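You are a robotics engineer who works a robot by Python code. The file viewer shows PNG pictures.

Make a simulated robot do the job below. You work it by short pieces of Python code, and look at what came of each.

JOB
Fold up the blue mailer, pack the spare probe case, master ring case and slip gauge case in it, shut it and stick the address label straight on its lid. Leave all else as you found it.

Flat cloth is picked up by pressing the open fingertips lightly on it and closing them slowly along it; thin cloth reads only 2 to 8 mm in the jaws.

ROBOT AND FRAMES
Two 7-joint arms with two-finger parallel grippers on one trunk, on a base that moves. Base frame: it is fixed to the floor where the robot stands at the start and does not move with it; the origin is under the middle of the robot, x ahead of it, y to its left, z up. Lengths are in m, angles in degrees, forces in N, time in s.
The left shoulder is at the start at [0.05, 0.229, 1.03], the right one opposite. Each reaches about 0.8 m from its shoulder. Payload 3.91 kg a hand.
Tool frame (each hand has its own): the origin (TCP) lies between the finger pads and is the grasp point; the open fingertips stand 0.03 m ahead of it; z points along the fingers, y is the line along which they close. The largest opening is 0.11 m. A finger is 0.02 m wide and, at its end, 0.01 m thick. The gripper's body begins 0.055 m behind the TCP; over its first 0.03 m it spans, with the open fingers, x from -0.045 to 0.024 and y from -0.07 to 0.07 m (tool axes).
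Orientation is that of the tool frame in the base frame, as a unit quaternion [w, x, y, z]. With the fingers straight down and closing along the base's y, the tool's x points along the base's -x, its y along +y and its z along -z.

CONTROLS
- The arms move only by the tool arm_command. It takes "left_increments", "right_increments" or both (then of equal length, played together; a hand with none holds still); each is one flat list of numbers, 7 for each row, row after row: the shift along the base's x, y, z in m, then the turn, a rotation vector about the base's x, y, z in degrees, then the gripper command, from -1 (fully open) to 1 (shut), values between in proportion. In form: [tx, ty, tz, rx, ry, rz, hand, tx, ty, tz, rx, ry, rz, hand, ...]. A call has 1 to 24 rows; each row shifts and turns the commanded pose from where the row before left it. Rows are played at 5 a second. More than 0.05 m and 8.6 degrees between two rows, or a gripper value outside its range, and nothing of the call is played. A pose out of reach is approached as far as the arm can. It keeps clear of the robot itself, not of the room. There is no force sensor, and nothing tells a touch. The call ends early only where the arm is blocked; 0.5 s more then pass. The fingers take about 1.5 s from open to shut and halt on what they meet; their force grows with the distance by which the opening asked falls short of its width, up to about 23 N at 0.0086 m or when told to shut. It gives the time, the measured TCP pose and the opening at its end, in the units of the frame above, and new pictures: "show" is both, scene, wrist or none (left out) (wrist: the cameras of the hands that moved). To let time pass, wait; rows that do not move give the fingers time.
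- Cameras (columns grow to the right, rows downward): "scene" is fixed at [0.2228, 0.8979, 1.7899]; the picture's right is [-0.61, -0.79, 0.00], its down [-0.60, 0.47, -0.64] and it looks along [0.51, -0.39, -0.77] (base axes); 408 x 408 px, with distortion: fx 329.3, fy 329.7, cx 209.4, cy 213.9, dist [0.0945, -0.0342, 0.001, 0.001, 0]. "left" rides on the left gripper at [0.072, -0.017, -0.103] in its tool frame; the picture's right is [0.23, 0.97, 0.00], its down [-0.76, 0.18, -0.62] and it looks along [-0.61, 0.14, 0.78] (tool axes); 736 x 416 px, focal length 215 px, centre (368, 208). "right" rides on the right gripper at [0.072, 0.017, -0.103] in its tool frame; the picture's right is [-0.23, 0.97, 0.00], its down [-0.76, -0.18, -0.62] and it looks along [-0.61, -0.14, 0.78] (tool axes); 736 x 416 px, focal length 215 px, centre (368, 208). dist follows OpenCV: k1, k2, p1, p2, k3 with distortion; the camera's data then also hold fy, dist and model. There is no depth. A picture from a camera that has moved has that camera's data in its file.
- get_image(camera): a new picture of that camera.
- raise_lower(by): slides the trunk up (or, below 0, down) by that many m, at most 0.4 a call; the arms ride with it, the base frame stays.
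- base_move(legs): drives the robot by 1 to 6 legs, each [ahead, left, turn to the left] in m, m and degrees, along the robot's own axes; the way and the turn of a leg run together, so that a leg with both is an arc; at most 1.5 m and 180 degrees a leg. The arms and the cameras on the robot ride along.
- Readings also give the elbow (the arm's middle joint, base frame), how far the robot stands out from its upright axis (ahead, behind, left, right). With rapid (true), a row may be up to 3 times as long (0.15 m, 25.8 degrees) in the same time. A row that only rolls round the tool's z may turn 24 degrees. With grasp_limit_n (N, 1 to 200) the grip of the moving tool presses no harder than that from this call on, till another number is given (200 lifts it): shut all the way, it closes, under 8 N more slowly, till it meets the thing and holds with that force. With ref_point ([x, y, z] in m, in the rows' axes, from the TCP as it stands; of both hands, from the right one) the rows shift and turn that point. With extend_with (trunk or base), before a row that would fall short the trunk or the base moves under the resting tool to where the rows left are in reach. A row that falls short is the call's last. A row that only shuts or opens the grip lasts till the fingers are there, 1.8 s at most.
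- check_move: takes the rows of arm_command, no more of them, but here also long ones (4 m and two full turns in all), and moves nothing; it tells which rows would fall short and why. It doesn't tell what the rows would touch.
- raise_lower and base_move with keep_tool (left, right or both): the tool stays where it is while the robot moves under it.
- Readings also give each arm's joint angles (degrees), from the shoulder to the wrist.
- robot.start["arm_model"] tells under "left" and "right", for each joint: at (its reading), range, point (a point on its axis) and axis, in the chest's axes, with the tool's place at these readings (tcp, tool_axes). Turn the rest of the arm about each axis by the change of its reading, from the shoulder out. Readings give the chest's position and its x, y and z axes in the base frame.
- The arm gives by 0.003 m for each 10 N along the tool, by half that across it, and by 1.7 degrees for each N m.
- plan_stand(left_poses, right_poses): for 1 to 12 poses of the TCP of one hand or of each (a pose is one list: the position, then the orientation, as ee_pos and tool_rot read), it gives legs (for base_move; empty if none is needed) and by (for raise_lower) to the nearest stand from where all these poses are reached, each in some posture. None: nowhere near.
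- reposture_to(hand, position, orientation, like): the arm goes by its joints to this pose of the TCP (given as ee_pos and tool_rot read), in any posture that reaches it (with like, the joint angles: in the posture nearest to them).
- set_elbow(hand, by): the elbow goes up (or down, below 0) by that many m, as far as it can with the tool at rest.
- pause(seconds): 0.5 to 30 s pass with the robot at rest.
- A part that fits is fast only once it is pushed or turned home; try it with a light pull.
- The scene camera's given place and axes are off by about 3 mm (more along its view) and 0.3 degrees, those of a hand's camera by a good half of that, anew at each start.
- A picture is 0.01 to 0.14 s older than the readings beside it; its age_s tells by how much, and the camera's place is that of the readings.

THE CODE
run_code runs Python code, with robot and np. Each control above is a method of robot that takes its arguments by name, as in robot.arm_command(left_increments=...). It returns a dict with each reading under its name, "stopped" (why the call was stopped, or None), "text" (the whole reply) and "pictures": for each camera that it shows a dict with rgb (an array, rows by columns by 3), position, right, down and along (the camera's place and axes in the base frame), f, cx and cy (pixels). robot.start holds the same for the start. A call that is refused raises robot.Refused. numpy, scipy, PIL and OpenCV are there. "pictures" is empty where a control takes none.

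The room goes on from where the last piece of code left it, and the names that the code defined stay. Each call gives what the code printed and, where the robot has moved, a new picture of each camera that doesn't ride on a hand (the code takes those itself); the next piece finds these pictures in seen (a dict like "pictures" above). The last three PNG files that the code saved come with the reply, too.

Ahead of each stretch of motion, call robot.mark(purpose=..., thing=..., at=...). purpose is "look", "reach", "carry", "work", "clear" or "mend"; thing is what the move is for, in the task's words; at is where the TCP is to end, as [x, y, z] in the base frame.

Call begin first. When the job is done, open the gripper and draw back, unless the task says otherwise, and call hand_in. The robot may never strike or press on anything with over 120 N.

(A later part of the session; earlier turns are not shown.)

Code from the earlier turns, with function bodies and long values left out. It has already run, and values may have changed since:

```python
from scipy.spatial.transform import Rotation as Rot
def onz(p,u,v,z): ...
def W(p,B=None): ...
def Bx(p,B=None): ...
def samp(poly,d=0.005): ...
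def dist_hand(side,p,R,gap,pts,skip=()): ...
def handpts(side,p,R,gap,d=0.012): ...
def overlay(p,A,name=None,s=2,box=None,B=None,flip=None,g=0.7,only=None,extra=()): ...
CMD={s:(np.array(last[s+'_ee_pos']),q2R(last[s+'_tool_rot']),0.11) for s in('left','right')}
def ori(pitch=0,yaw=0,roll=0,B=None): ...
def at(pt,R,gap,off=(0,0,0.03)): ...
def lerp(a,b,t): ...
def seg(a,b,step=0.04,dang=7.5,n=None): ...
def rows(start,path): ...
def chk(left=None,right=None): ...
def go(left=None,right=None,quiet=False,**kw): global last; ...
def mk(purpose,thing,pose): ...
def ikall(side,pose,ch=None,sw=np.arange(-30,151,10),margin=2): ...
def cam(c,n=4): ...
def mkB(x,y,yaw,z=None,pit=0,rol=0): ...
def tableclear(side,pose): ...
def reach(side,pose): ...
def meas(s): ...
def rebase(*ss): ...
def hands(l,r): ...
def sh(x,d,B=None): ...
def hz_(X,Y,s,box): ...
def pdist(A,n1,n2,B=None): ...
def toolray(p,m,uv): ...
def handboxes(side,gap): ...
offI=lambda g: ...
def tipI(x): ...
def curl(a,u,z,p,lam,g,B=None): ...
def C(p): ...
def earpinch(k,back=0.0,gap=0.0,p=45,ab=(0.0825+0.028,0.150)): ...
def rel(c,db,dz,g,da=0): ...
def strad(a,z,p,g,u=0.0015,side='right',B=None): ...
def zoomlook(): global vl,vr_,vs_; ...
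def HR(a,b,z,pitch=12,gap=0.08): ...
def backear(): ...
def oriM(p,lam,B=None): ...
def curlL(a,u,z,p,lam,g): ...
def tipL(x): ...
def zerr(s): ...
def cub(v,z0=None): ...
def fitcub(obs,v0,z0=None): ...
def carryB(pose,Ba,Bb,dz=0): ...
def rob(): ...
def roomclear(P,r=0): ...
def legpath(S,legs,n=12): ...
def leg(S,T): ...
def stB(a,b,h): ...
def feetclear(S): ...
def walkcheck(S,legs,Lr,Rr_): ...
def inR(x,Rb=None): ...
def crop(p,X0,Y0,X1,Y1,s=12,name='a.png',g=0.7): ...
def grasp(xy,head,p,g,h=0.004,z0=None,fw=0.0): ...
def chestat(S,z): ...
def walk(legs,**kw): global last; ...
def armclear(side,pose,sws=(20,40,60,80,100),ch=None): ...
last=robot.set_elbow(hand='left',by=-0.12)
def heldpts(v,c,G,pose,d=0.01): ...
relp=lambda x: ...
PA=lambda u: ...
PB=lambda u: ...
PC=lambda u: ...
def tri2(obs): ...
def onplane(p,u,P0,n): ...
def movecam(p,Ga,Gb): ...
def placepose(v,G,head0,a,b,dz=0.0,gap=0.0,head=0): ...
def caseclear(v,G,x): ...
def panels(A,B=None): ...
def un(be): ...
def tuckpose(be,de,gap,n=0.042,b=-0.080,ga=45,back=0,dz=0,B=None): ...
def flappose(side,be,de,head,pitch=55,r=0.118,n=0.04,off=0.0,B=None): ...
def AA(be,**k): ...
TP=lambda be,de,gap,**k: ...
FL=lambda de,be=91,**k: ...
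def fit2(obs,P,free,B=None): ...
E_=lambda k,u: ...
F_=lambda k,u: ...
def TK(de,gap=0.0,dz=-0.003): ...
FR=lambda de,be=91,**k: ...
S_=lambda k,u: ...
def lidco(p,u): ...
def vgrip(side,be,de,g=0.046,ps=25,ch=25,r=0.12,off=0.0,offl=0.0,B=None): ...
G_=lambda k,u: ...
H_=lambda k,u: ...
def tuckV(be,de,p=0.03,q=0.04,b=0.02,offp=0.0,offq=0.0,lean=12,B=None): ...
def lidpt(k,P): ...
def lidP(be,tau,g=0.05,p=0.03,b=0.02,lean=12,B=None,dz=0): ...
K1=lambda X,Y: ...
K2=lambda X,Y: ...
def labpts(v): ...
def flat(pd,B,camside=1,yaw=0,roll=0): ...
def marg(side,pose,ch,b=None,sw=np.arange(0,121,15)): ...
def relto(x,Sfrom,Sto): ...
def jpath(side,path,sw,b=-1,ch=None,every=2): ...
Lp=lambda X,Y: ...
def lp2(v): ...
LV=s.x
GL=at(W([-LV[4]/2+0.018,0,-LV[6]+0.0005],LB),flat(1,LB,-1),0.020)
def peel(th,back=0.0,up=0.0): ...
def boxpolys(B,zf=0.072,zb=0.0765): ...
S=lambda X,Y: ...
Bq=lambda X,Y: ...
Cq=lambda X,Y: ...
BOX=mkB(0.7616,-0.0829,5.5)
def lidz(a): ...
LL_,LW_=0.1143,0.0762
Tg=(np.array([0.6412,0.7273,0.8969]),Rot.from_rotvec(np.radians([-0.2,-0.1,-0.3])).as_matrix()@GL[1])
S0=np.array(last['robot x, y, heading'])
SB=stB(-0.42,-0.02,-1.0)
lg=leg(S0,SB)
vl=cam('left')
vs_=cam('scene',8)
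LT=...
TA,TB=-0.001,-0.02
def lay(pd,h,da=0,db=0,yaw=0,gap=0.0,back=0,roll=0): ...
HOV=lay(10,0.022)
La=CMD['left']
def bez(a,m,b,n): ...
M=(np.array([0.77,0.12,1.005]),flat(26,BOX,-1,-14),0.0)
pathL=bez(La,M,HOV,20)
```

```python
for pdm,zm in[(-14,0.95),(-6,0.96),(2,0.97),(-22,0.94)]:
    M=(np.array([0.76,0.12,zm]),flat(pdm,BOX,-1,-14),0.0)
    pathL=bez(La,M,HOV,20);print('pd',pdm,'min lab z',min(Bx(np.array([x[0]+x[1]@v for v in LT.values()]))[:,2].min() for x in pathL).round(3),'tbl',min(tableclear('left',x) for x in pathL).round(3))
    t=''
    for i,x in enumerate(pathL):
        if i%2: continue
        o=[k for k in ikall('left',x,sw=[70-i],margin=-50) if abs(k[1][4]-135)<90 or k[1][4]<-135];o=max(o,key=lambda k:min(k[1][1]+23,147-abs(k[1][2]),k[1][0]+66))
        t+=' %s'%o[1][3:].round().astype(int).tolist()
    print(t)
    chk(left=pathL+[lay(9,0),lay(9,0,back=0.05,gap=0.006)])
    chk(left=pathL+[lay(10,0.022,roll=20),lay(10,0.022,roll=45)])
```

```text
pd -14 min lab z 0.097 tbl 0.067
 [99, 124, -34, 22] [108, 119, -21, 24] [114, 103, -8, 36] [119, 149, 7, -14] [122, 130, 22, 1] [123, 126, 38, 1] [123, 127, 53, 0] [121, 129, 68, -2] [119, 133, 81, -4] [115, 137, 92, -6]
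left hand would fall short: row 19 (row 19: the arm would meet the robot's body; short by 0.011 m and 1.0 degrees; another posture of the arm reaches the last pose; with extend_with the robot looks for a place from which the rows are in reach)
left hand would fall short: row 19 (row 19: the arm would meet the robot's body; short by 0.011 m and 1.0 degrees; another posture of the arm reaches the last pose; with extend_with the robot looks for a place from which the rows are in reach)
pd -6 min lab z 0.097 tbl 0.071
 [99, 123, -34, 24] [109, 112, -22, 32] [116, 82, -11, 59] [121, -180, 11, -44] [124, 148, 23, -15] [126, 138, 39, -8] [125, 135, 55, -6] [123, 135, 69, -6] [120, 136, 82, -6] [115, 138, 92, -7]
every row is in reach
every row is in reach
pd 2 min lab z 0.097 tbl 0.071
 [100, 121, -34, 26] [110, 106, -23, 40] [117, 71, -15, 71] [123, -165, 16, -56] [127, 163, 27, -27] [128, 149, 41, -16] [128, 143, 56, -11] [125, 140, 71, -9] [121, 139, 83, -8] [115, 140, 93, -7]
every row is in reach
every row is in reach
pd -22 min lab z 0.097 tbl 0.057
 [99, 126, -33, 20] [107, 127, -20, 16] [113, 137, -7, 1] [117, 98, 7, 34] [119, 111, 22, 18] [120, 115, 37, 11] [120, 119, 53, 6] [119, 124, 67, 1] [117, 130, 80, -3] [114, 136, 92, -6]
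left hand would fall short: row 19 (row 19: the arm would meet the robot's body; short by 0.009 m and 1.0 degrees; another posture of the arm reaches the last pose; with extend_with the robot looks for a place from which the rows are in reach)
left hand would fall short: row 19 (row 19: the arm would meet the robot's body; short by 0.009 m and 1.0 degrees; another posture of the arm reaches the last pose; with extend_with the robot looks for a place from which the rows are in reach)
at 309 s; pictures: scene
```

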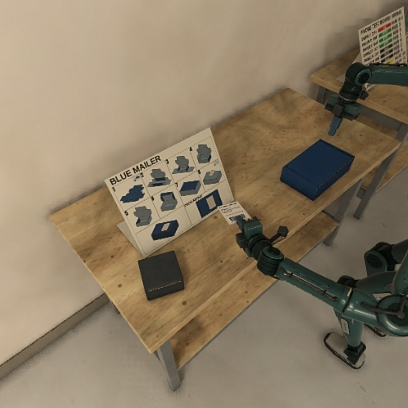

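```python
def boxclear(P): q=Bx(P);return np.linalg.norm(np.maximum(np.abs(q-[-0.001,0,0.036])-[0.084,0.1275,0.039],0),axis=1).min()
def labW(x): return np.array([x[0]+x[1]@v for v in LT.values()])
M=(np.array([0.745,0.10,0.985]),flat(-5,BOX,-1,-13),0.0)
HOV=lay(10,0.024)
pathL=bez(La,M,HOV,20)
for x in pathL[::2]+[HOV]:
    print(Bx(x[0]).round(3),'lab z %.3f'%Bx(labW(x))[:,2].min(),'brd %.3f'%roomclear(labW(x))['board'],'hands %.3f'%hands(x,CMD['right'])[0],'box %.3f'%boxclear(handpts('left',*x)),'lab-R %.3f'%dist_hand('right',*CMD['right'],samp(labW(x),0.01))[0])
chk(left=pathL+[lay(9,0),lay(9,0,back=0.05,gap=0.006)])
chk(left=pathL+[lay(10,0.022,roll=-20),lay(10,0.022,roll=-45)])
chk(left=pathL+[lay(10,0.022,roll=20),lay(10,0.022,roll=45)])
```

```text
[-0.04   0.48   0.157] lab z 0.124 brd 0.112 hands 0.437 box 0.320 lab-R 0.420
[-0.033  0.417  0.157] lab z 0.132 brd 0.106 hands 0.374 box 0.255 lab-R 0.361
[-0.029  0.356  0.156] lab z 0.138 brd 0.100 hands 0.314 box 0.194 lab-R 0.307
[-0.026  0.298  0.154] lab z 0.141 brd 0.107 hands 0.259 box 0.140 lab-R 0.256
[-0.027  0.242  0.152] lab z 0.141 brd 0.135 hands 0.211 box 0.100 lab-R 0.207
[-0.029  0.189  0.148] lab z 0.139 brd 0.172 hands 0.170 box 0.052 lab-R 0.160
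[-0.034  0.138  0.144] lab z 0.135 brd 0.212 hands 0.136 box 0.017 lab-R 0.117
[-0.041  0.089  0.138] lab z 0.127 brd 0.251 hands 0.101 box 0.015 lab-R 0.082
[-0.051  0.044  0.132] lab z 0.118 brd 0.290 hands 0.070 box 0.025 lab-R 0.066
[-0.062  0.     0.125] lab z 0.106 brd 0.328 hands 0.064 box 0.035 lab-R 0.070
[-0.069 -0.02   0.121] lab z 0.099 brd 0.346 hands 0.068 box 0.031 lab-R 0.076
every row is in reach
every row is in reach
every row is in reach
at 309 s; pictures: scene
```

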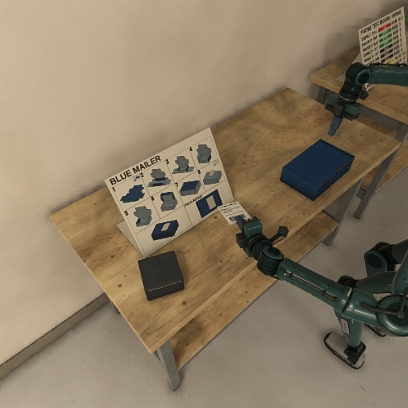

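```python
M=(np.array([0.72,0.08,1.01]),flat(-6,BOX,-1,-12),0.0)
pathL=bez(La,M,HOV,20)
bc=min(boxclear(handpts('left',*x)) for x in pathL);hh=min(hands(x,CMD['right'])[0] for x in pathL);lr=min(dist_hand('right',*CMD['right'],samp(labW(x),0.01))[0] for x in pathL)
print(bc,hh,lr)
def ok_(left):
    t=robot.check_move(left_increments=rows(CMD['left'],left))['text'];print(t);return t.startswith('every')
good=ok_(pathL+[lay(9,0),lay(9,0,back=0.05,gap=0.006)]) and ok_(pathL+[lay(10,0.022,roll=20),lay(10,0.022,roll=45)]) and ok_(pathL+[lay(10,0.022,roll=-20),lay(10,0.022,roll=-45)])
if good and bc>0.025 and hh>0.04 and lr>0.04:
    mk('carry','address label',HOV)
    go(left=pathL)
    vl=cam('left');vs_=cam('scene',8);vr_=cam('right')
    tgt=np.array([W([TA+i*LL_/2,TB+j*LW_/2,lidz(TA+i*LL_/2)]) for i,j in((1,1),(1,-1),(-1,-1),(-1,1))])
    overlay(vl,None,'a.png',s=3,box=(240,0,640,300),g=0.7,extra=[labW(meas('left')),tgt])
    overlay(vr_,None,'b.png',s=4,box=(210,0,520,230),flip=2,g=0.7,extra=[labW(meas('left')),tgt])
    overlay(vs_,None,'c.png',s=8,box=(260,110,390,240))
```

```text
0.028414852869262985 0.059937645224049096 0.058985945231917504
every row is in reach
every row is in reach
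every row is in reach
left [ 0.6943 -0.1103  0.9417] err mm [-0.6 -0.6 -2.2] deg [-0.  -0.1 -0. ] gap 0.0 q [8.6, 4.5, -59.0, 112.5, 120.2, 71.5, -28.2] elb [0.3592, 0.1149, 0.8769]
right [ 0.7654 -0.1128  1.0416] err mm [ 0.1 -0.4  0. ] deg [0. 0. 0.] gap 0.0 q [87.5, 18.6, -78.2, 82.6, 92.1, -89.8, -28.7] elb [0.6359, -0.4168, 1.1772]
t 313.1 chest [0.267, -0.1265, 1.1822] stopped None
at 313 s; pictures: scene, a.png, b.png, c.png
```

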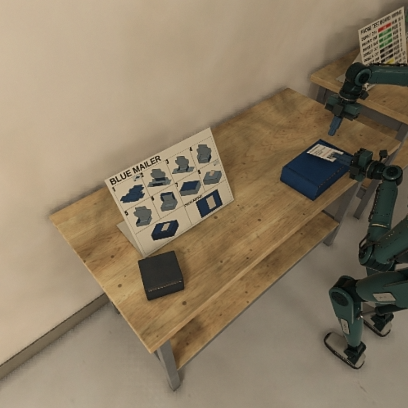

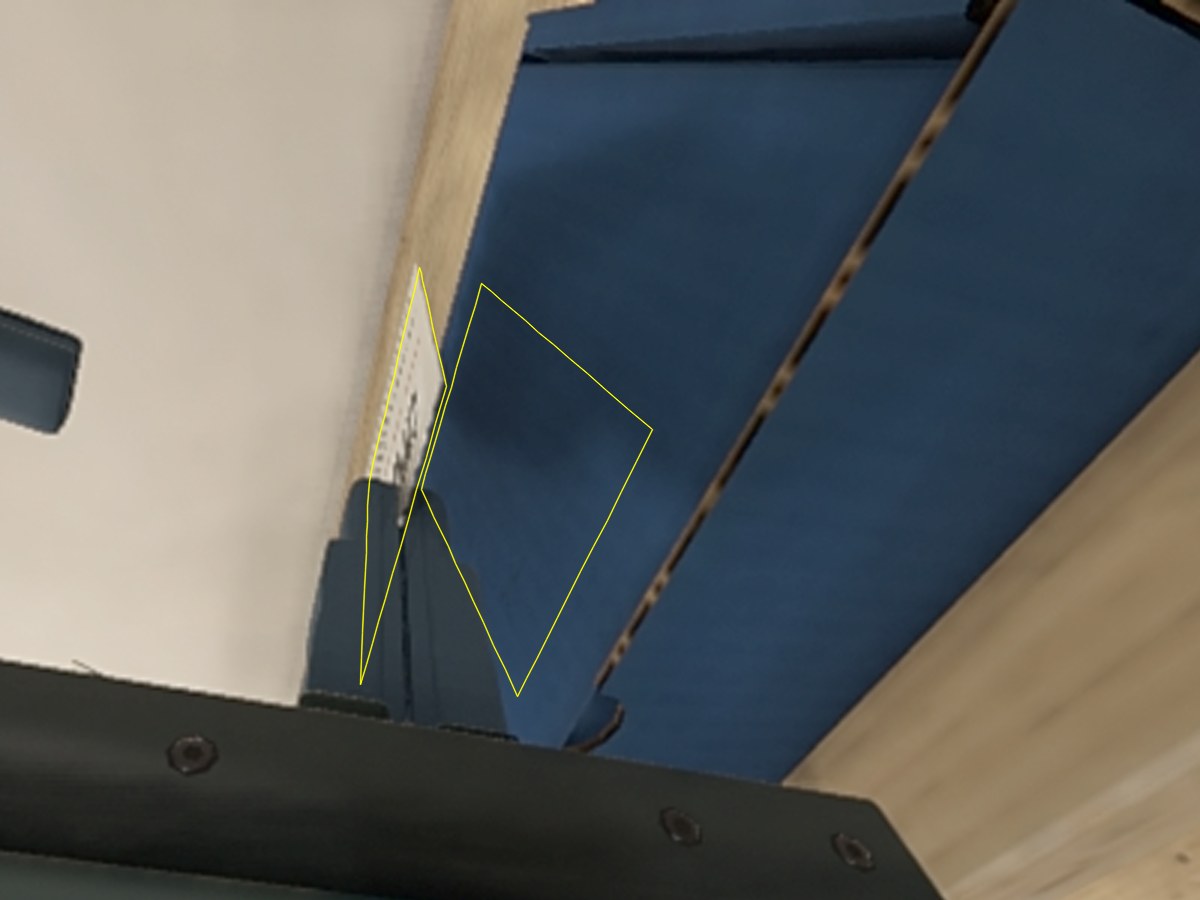

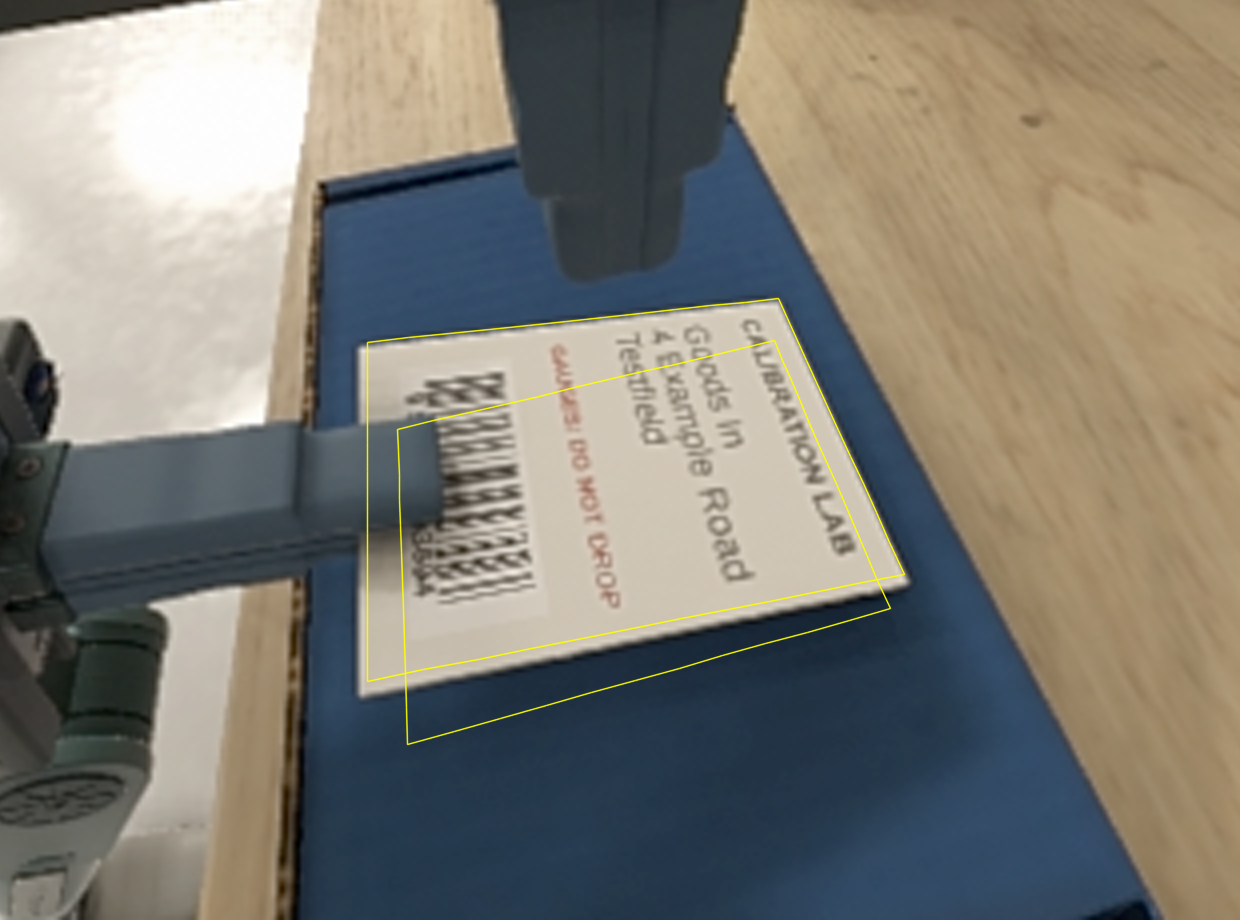

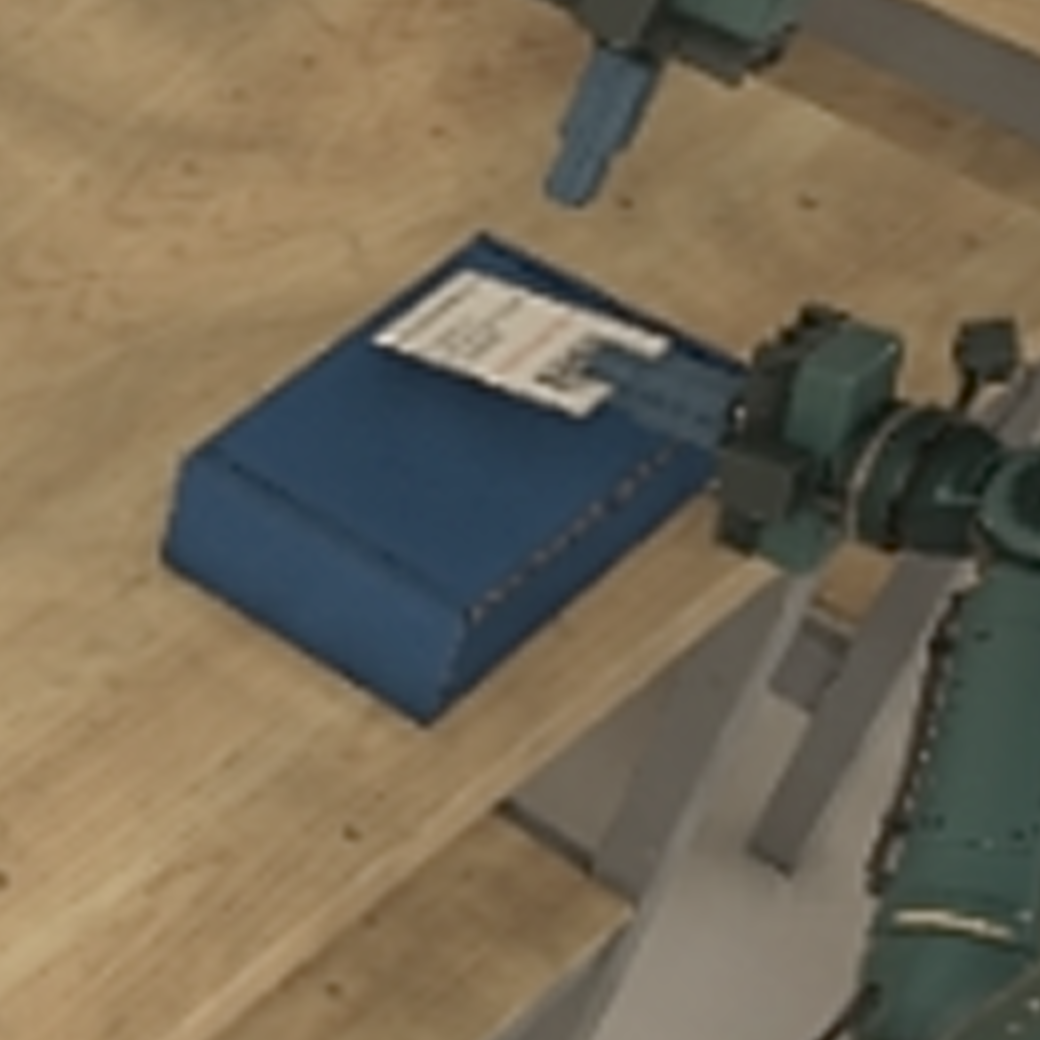

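```python
bxR=(210,0,520,230);Rq=lambda X,Y:hz_(X,Y,4,bxR)
vrHov,vlHov=vr_,vl
m=meas('left');n_=m[1][:,1]
cs={k:onplane(vr_,Rq(*u),m[0],n_) for k,u in dict(BL=(781,301),BR=(910,585),FR=(359,696),FL=(358,348)).items()}
for k,v in cs.items(): print(k,'box',(Bx(v)*1000).round(1),'tool',(m[1].T@(v-m[0])*1000).round(1))
q={k:Bx(v) for k,v in cs.items()}
ang=lambda d:np.degrees(np.arctan2(d[1],d[0]))
print('yaw long',ang(q['BL']-q['FL']),ang(q['BR']-q['FR']),'short',ang(q['BL']-q['BR'])-90,ang(q['FL']-q['FR'])-90)
zz=BOX['c'][2]
for nm,pts,z in(('lid back',[(738,128),(1140,897)],0.075),('lid front',[(326,212),(300,910)],0.072),('wall out',[(317,186),(279,915)],0.0735),('left wall',[(320,184),(515,146)],0.074)):
    P=np.array([Bx(onz(vr_,*Rq(*u),zz+z)) for u in pts]);print(nm,(P*1000).round(1).tolist(),round(ang(P[0]-P[1]),2))
print('lid R edge',Bx(onz(vr_,*Rq(1080,918),zz+0.075))*1000)
```

```text
BL box [56.  16.4 96.4] tool [-37.3  -0.  127.5]
BR box [ 55.7 -61.1  96.5] tool [ 40.2   0.  127.2]
FR box [-58.6 -61.2 116.5] tool [40.4  0.  11.3]
FL box [-59.2  15.7 116.5] tool [-36.5  -0.   10.6]
yaw long 0.3503760888368456 0.029260922022058166 short -0.22468442121294174 0.45684083150860033
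lid back [[77.0, 111.7, 75.0], [79.0, -115.0, 75.0]] 90.52
lid front [[-81.5, 111.2, 72.0], [-80.1, -80.5, 72.0]] 90.41
wall out [[-84.9, 124.3, 73.5], [-83.7, -80.6, 73.5]] 90.32
left wall [[-83.6, 124.5, 74.0], [-9.2, 125.8, 74.0]] -179.06
lid R edge [  66.26545061 -115.09630228   75.        ]
at 313 s; pictures: none, as the robot has not moved
```

```python
DA,DB,DY=0.0005,0.0025,0.3
def prs(a,b,h,lean=5,gap=0.0): return at(W([a,b,lidz(a)+h]),ori(lean,90,0),gap,(0.008,0,0.03))
L1=lay(9.3,0.010,DA,DB,DY);L2=lay(9,0.003,DA,DB,DY)
AF=TA+LL_/2
R1=prs(AF-0.005,TB,0.012)
Ra=CMD['right'];pathR=bez(Ra,prs(AF-0.003,TB,0.06),R1,6)
pathL=[lerp(CMD['left'],L1,0.35),lerp(CMD['left'],L1,0.7),L1,lerp(L1,L2,0.55),L2,L2]
print([round(hands(l,r)[0],3) for l,r in zip(pathL,pathR)],reach('right',R1));chk(left=pathL,right=pathR)
mk('carry','address label',L2)
go(left=pathL,right=pathR)
def lablook():
    global vl,vr_,vs_
    vl=cam('left');vs_=cam('scene',8);vr_=cam('right')
    overlay(vl,None,'a.png',s=5,box=(290,40,490,260),g=0.7)
    overlay(vr_,None,'b.png',flip=2,g=0.7,extra=[tgt])
    overlay(vs_,None,'c.png',s=8,box=(260,110,390,240))
    for s_ in('left','right'):
        m=meas(s_);print(s_,'tip',(Bx(m[0]+m[1]@[0,0,0.03])*1000).round(1))
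lablook();print((Bx(labW(meas('left')))*1000).round(1))
```

```text
[np.float64(0.066), np.float64(0.068), np.float64(0.072), np.float64(0.075), np.float64(0.078), np.float64(0.074)] 0.5457484693064556
every row is in reach
left [ 0.6933 -0.1086  0.9203] err mm [-1.6 -0.7 -0.4] deg [-0.   0.1  0.2] gap 0.0 q [7.4, 5.7, -59.4, 109.4, 117.3, 69.7, -23.3] elb [0.3552, 0.1202, 0.8751]
right [ 0.8124 -0.0929  0.9402] err mm [-1.5 -0.3 -0.2] deg [0.  0.2 0. ] gap 0.0 q [81.1, 6.6, -84.8, 61.0, 83.6, -85.6, -38.4] elb [0.6381, -0.3518, 1.1386]
t 314.7 chest [0.268, -0.1284, 1.1827] stopped None
left tip [-40.8 -18.8  92.2]
right tip [ 49.5 -12.2  87. ]
[[ 54.6  20.5  76.8]
 [ 55.3 -55.7  76.9]
 [-57.6 -57.   95. ]
 [-58.3  19.2  95. ]]
at 315 s; pictures: scene, a.png, b.png, c.png
```

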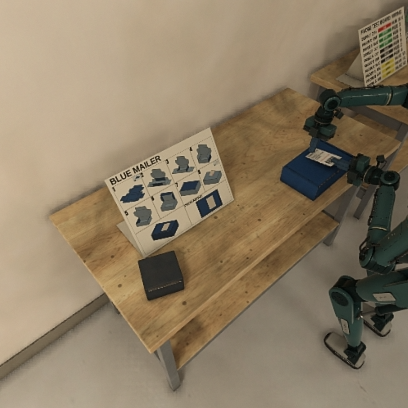

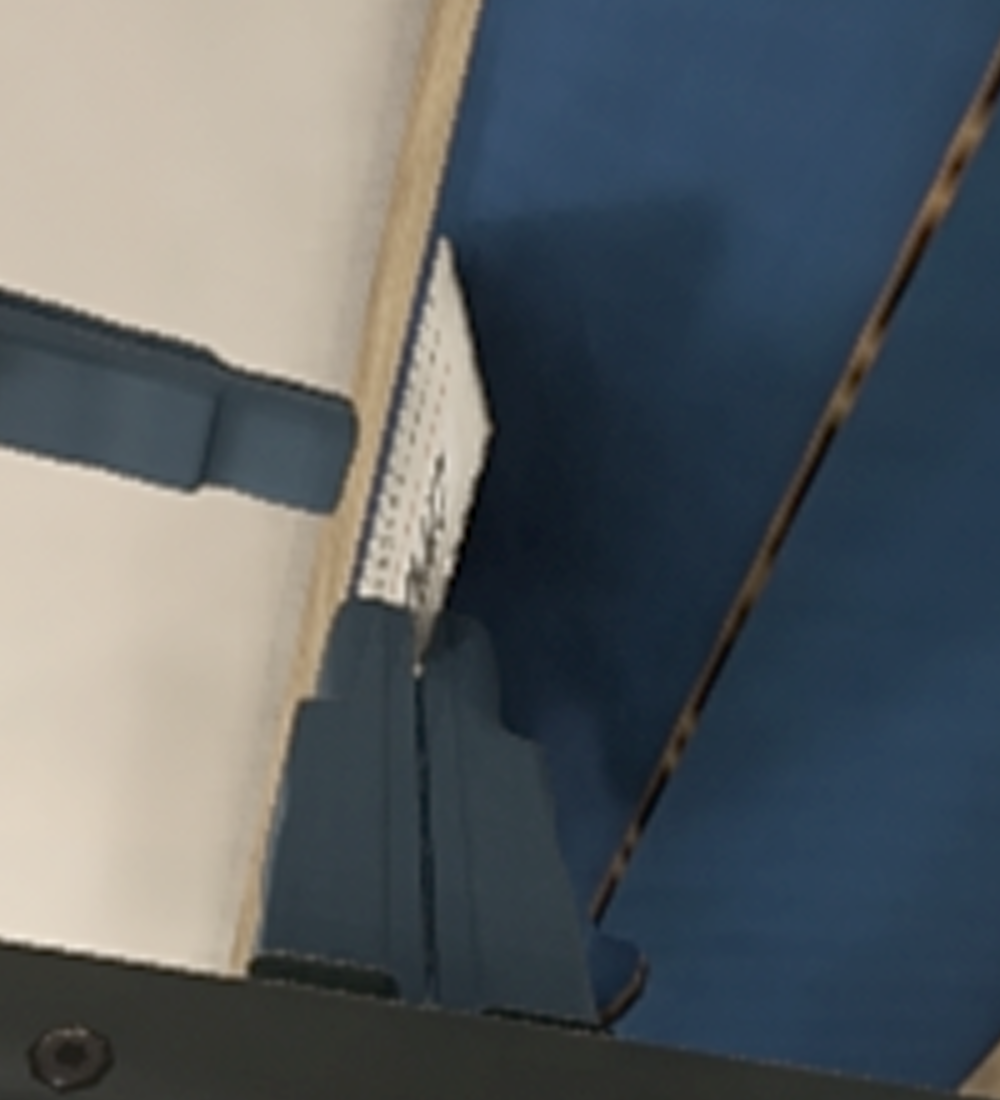

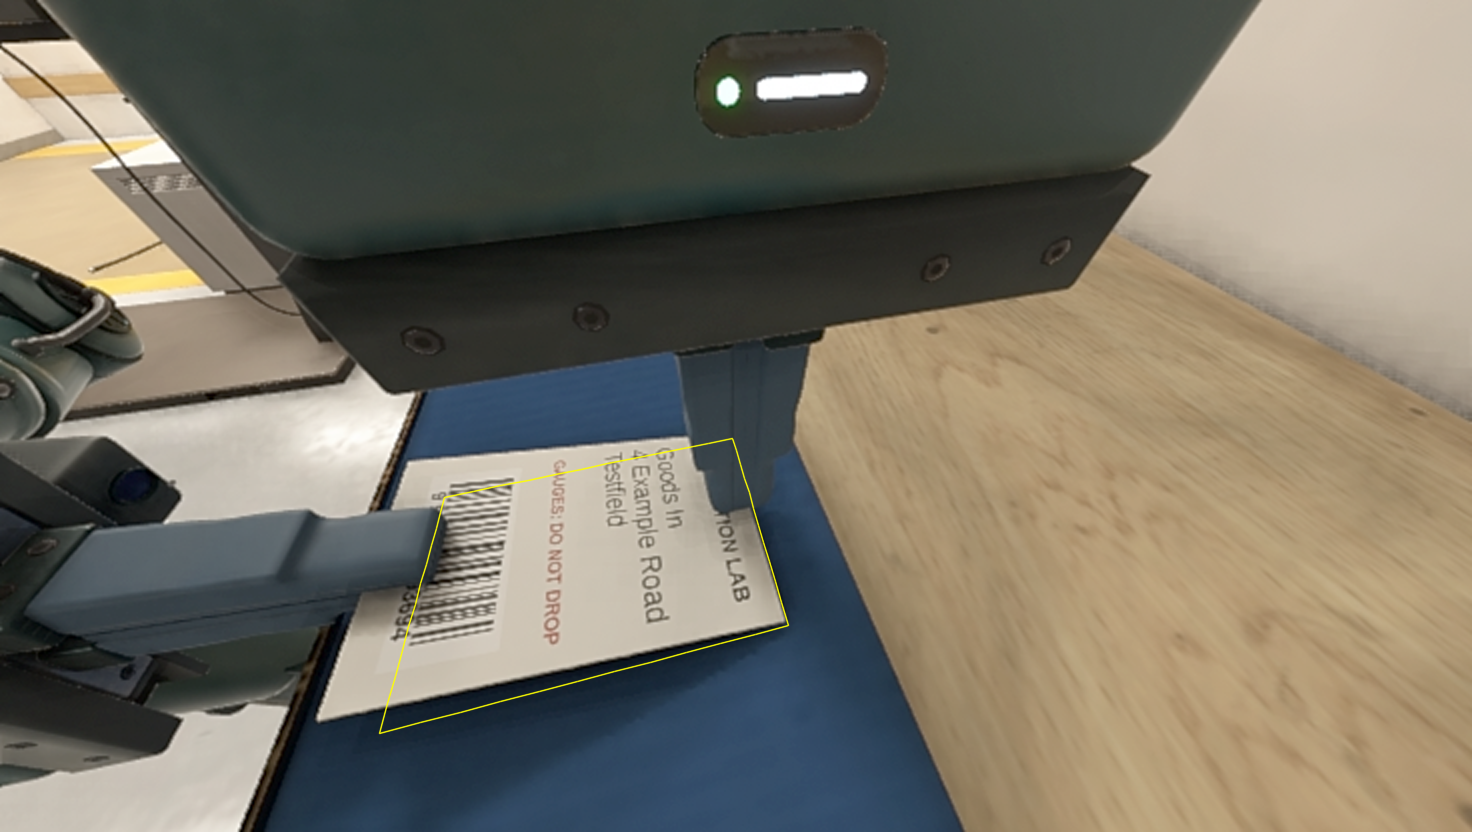

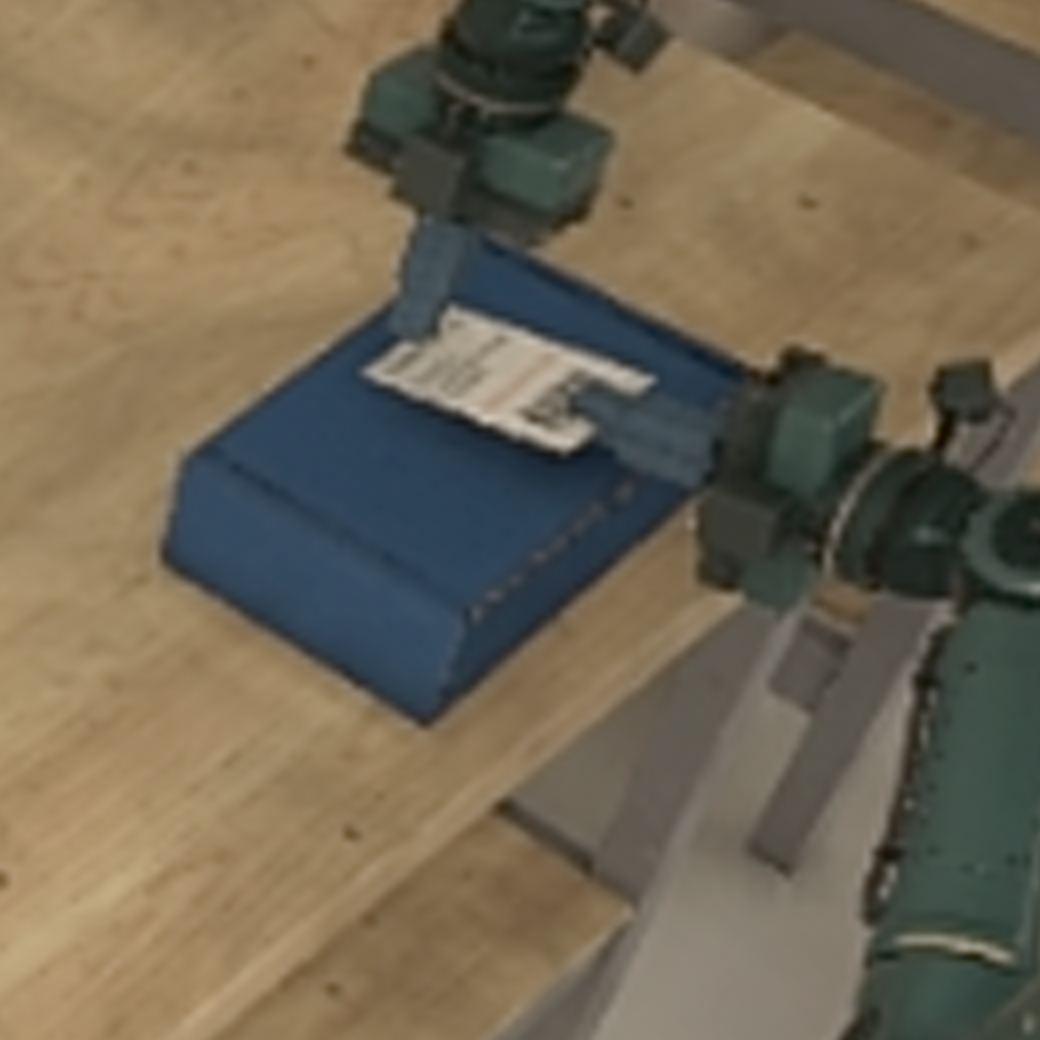

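```python
L3=lay(9,0.0003,DA+0.0008,DB,DY)
R2=prs(AF-0.005,TB,-0.001)
mk('work','address label',R2)
go(left=[L3,L3,L3,L3],right=[prs(AF-0.005,TB,0.007),prs(AF-0.005,TB,0.003),prs(AF-0.005,TB,0.0005),R2])
lablook();print((Bx(labW(meas('left')))*1000).round(1))
```

```text
left [ 0.6937 -0.1082  0.9169] err mm [-2.  -0.4 -1.2] deg [-0.   0.1  0.2] gap 0.0 q [7.5, 5.8, -59.3, 108.9, 117.3, 69.3, -22.9] elb [0.3526, 0.1234, 0.8773]
right [ 0.8142 -0.0935  0.9309] err mm [ 0.3 -0.9  3.5] deg [0.  0.2 0. ] gap 0.0 q [80.1, 6.4, -85.1, 60.5, 82.8, -84.7, -38.7] elb [0.6331, -0.3531, 1.1291]
t 315.8 chest [0.2677, -0.1285, 1.1828] stopped None
left tip [-40.4 -18.4  88.8]
right tip [ 51.2 -13.   77.7]
[[ 55.   20.9  73.4]
 [ 55.7 -55.3  73.5]
 [-57.1 -56.7  91.6]
 [-57.8  19.5  91.6]]
at 316 s; pictures: scene, a.png, b.png, c.png
```

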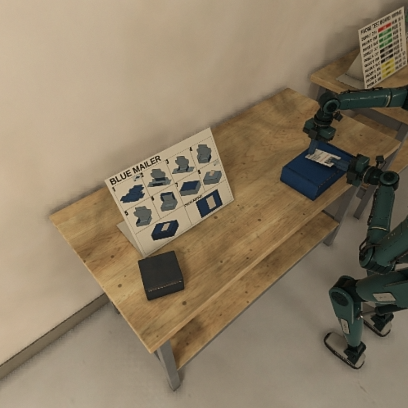

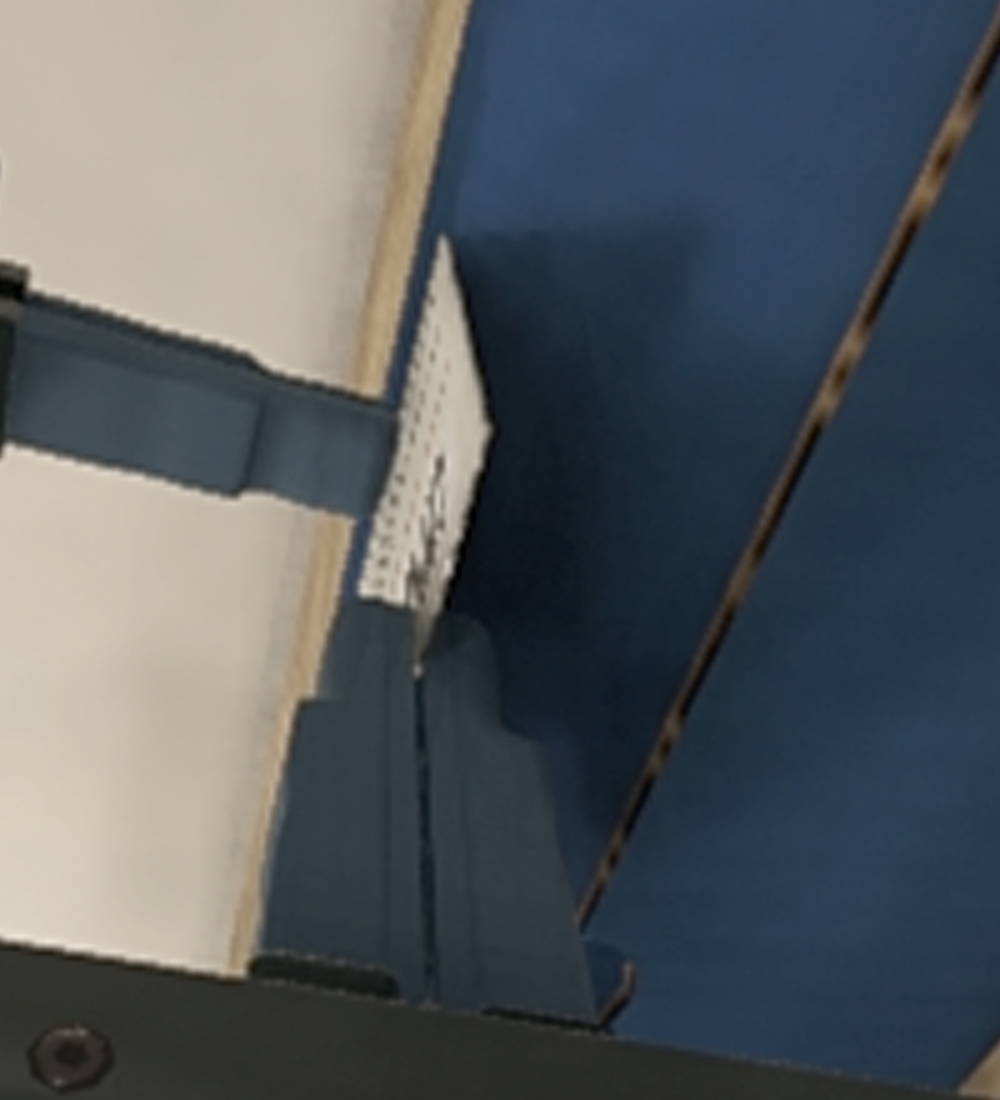

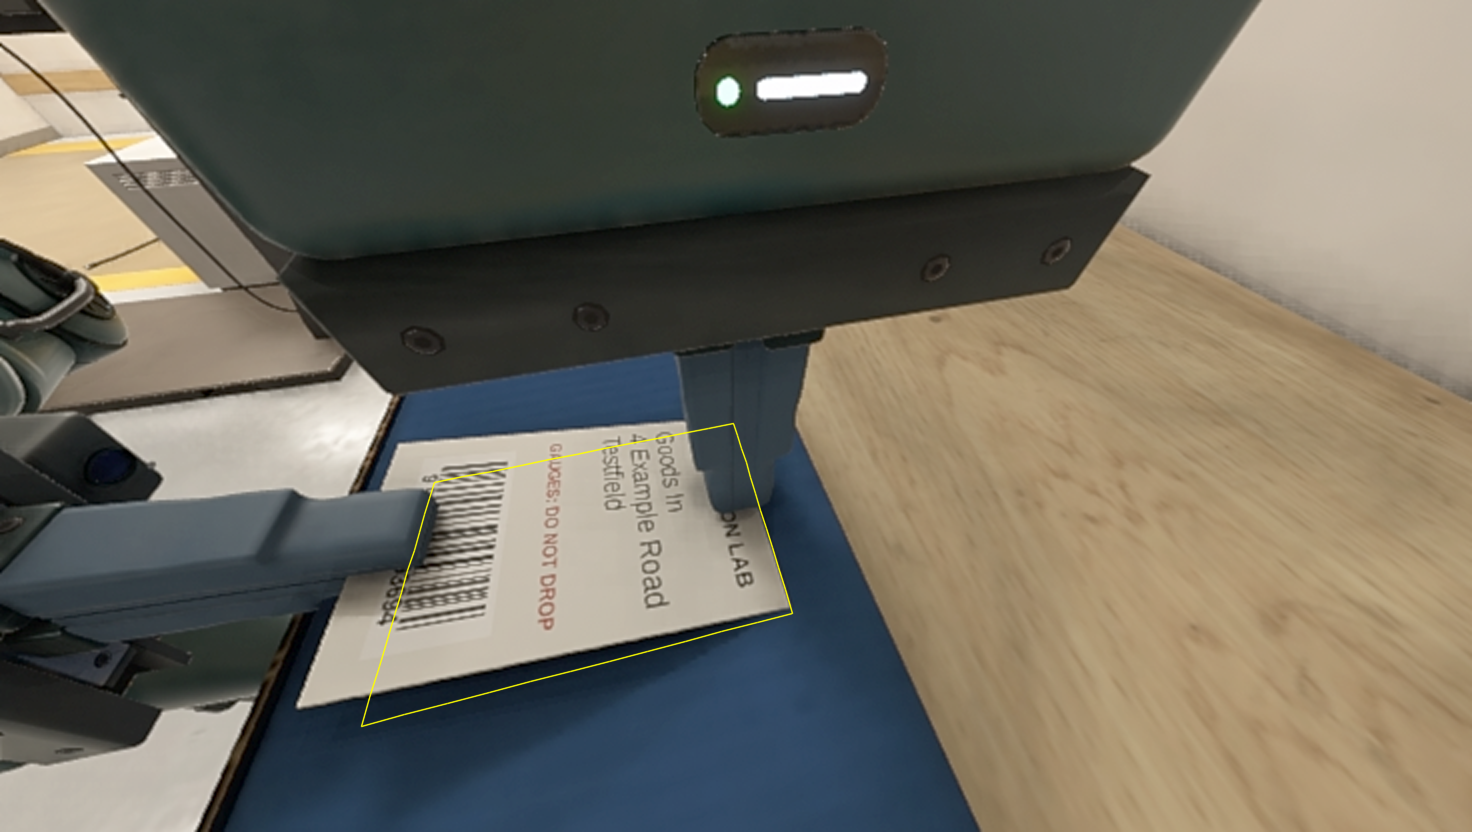

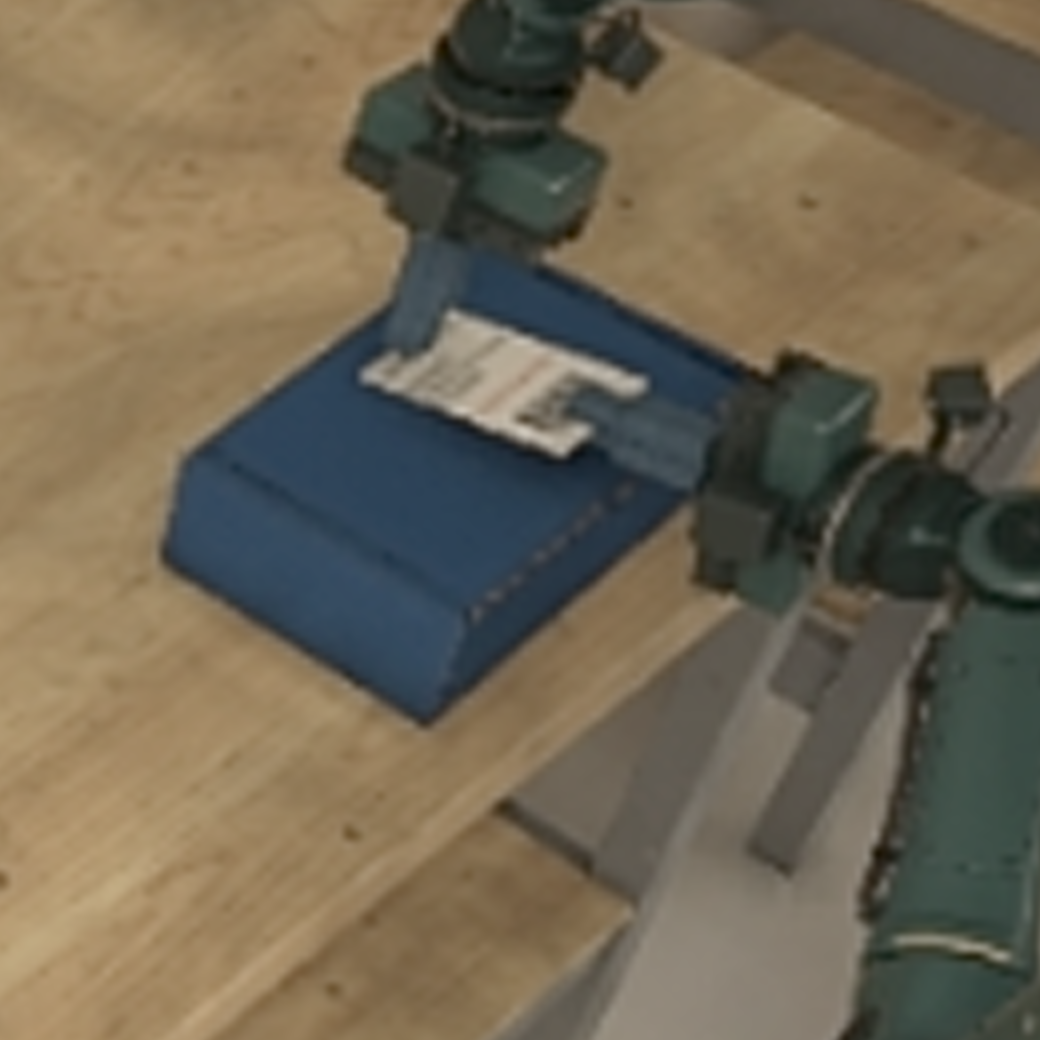

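```python
def gp(x,g): return (x[0],x[1],g)
L4=gp(sh(L3,(0,0,0.0015)),0.007)
L5=sh(L4,(-0.026,0,0.0));L6=gp(sh(L4,(-0.055,0,0.012)),0.012)
mk('clear','address label',L6)
go(left=[gp(sh(L3,(0,0,0.0005)),0.007),L4,L4]+seg(L4,L5,n=5)+seg(L5,L6,n=2))
lablook()
```

```text
left [ 0.64   -0.1135  0.932 ] err mm [-1.  -0.4  0.4] deg [0.1 0.1 0.1] gap 0.0121 q [11.7, 10.4, -72.5, 116.5, 117.1, 83.8, -20.9] elb [0.3707, 0.1459, 0.8816]
right [ 0.8139 -0.0924  0.9286] err mm [-0.   0.2  1.2] deg [0.  0.2 0. ] gap 0.0 q [81.0, 6.5, -86.8, 60.5, 84.4, -83.7, -38.6] elb [0.6379, -0.35, 1.1341]
t 318.4 chest [0.2671, -0.1269, 1.181] stopped None
left tip [-94.4 -18.6 103.9]
right tip [ 51.  -11.8  75.4]
at 318 s; pictures: scene, a.png, b.png, c.png
```

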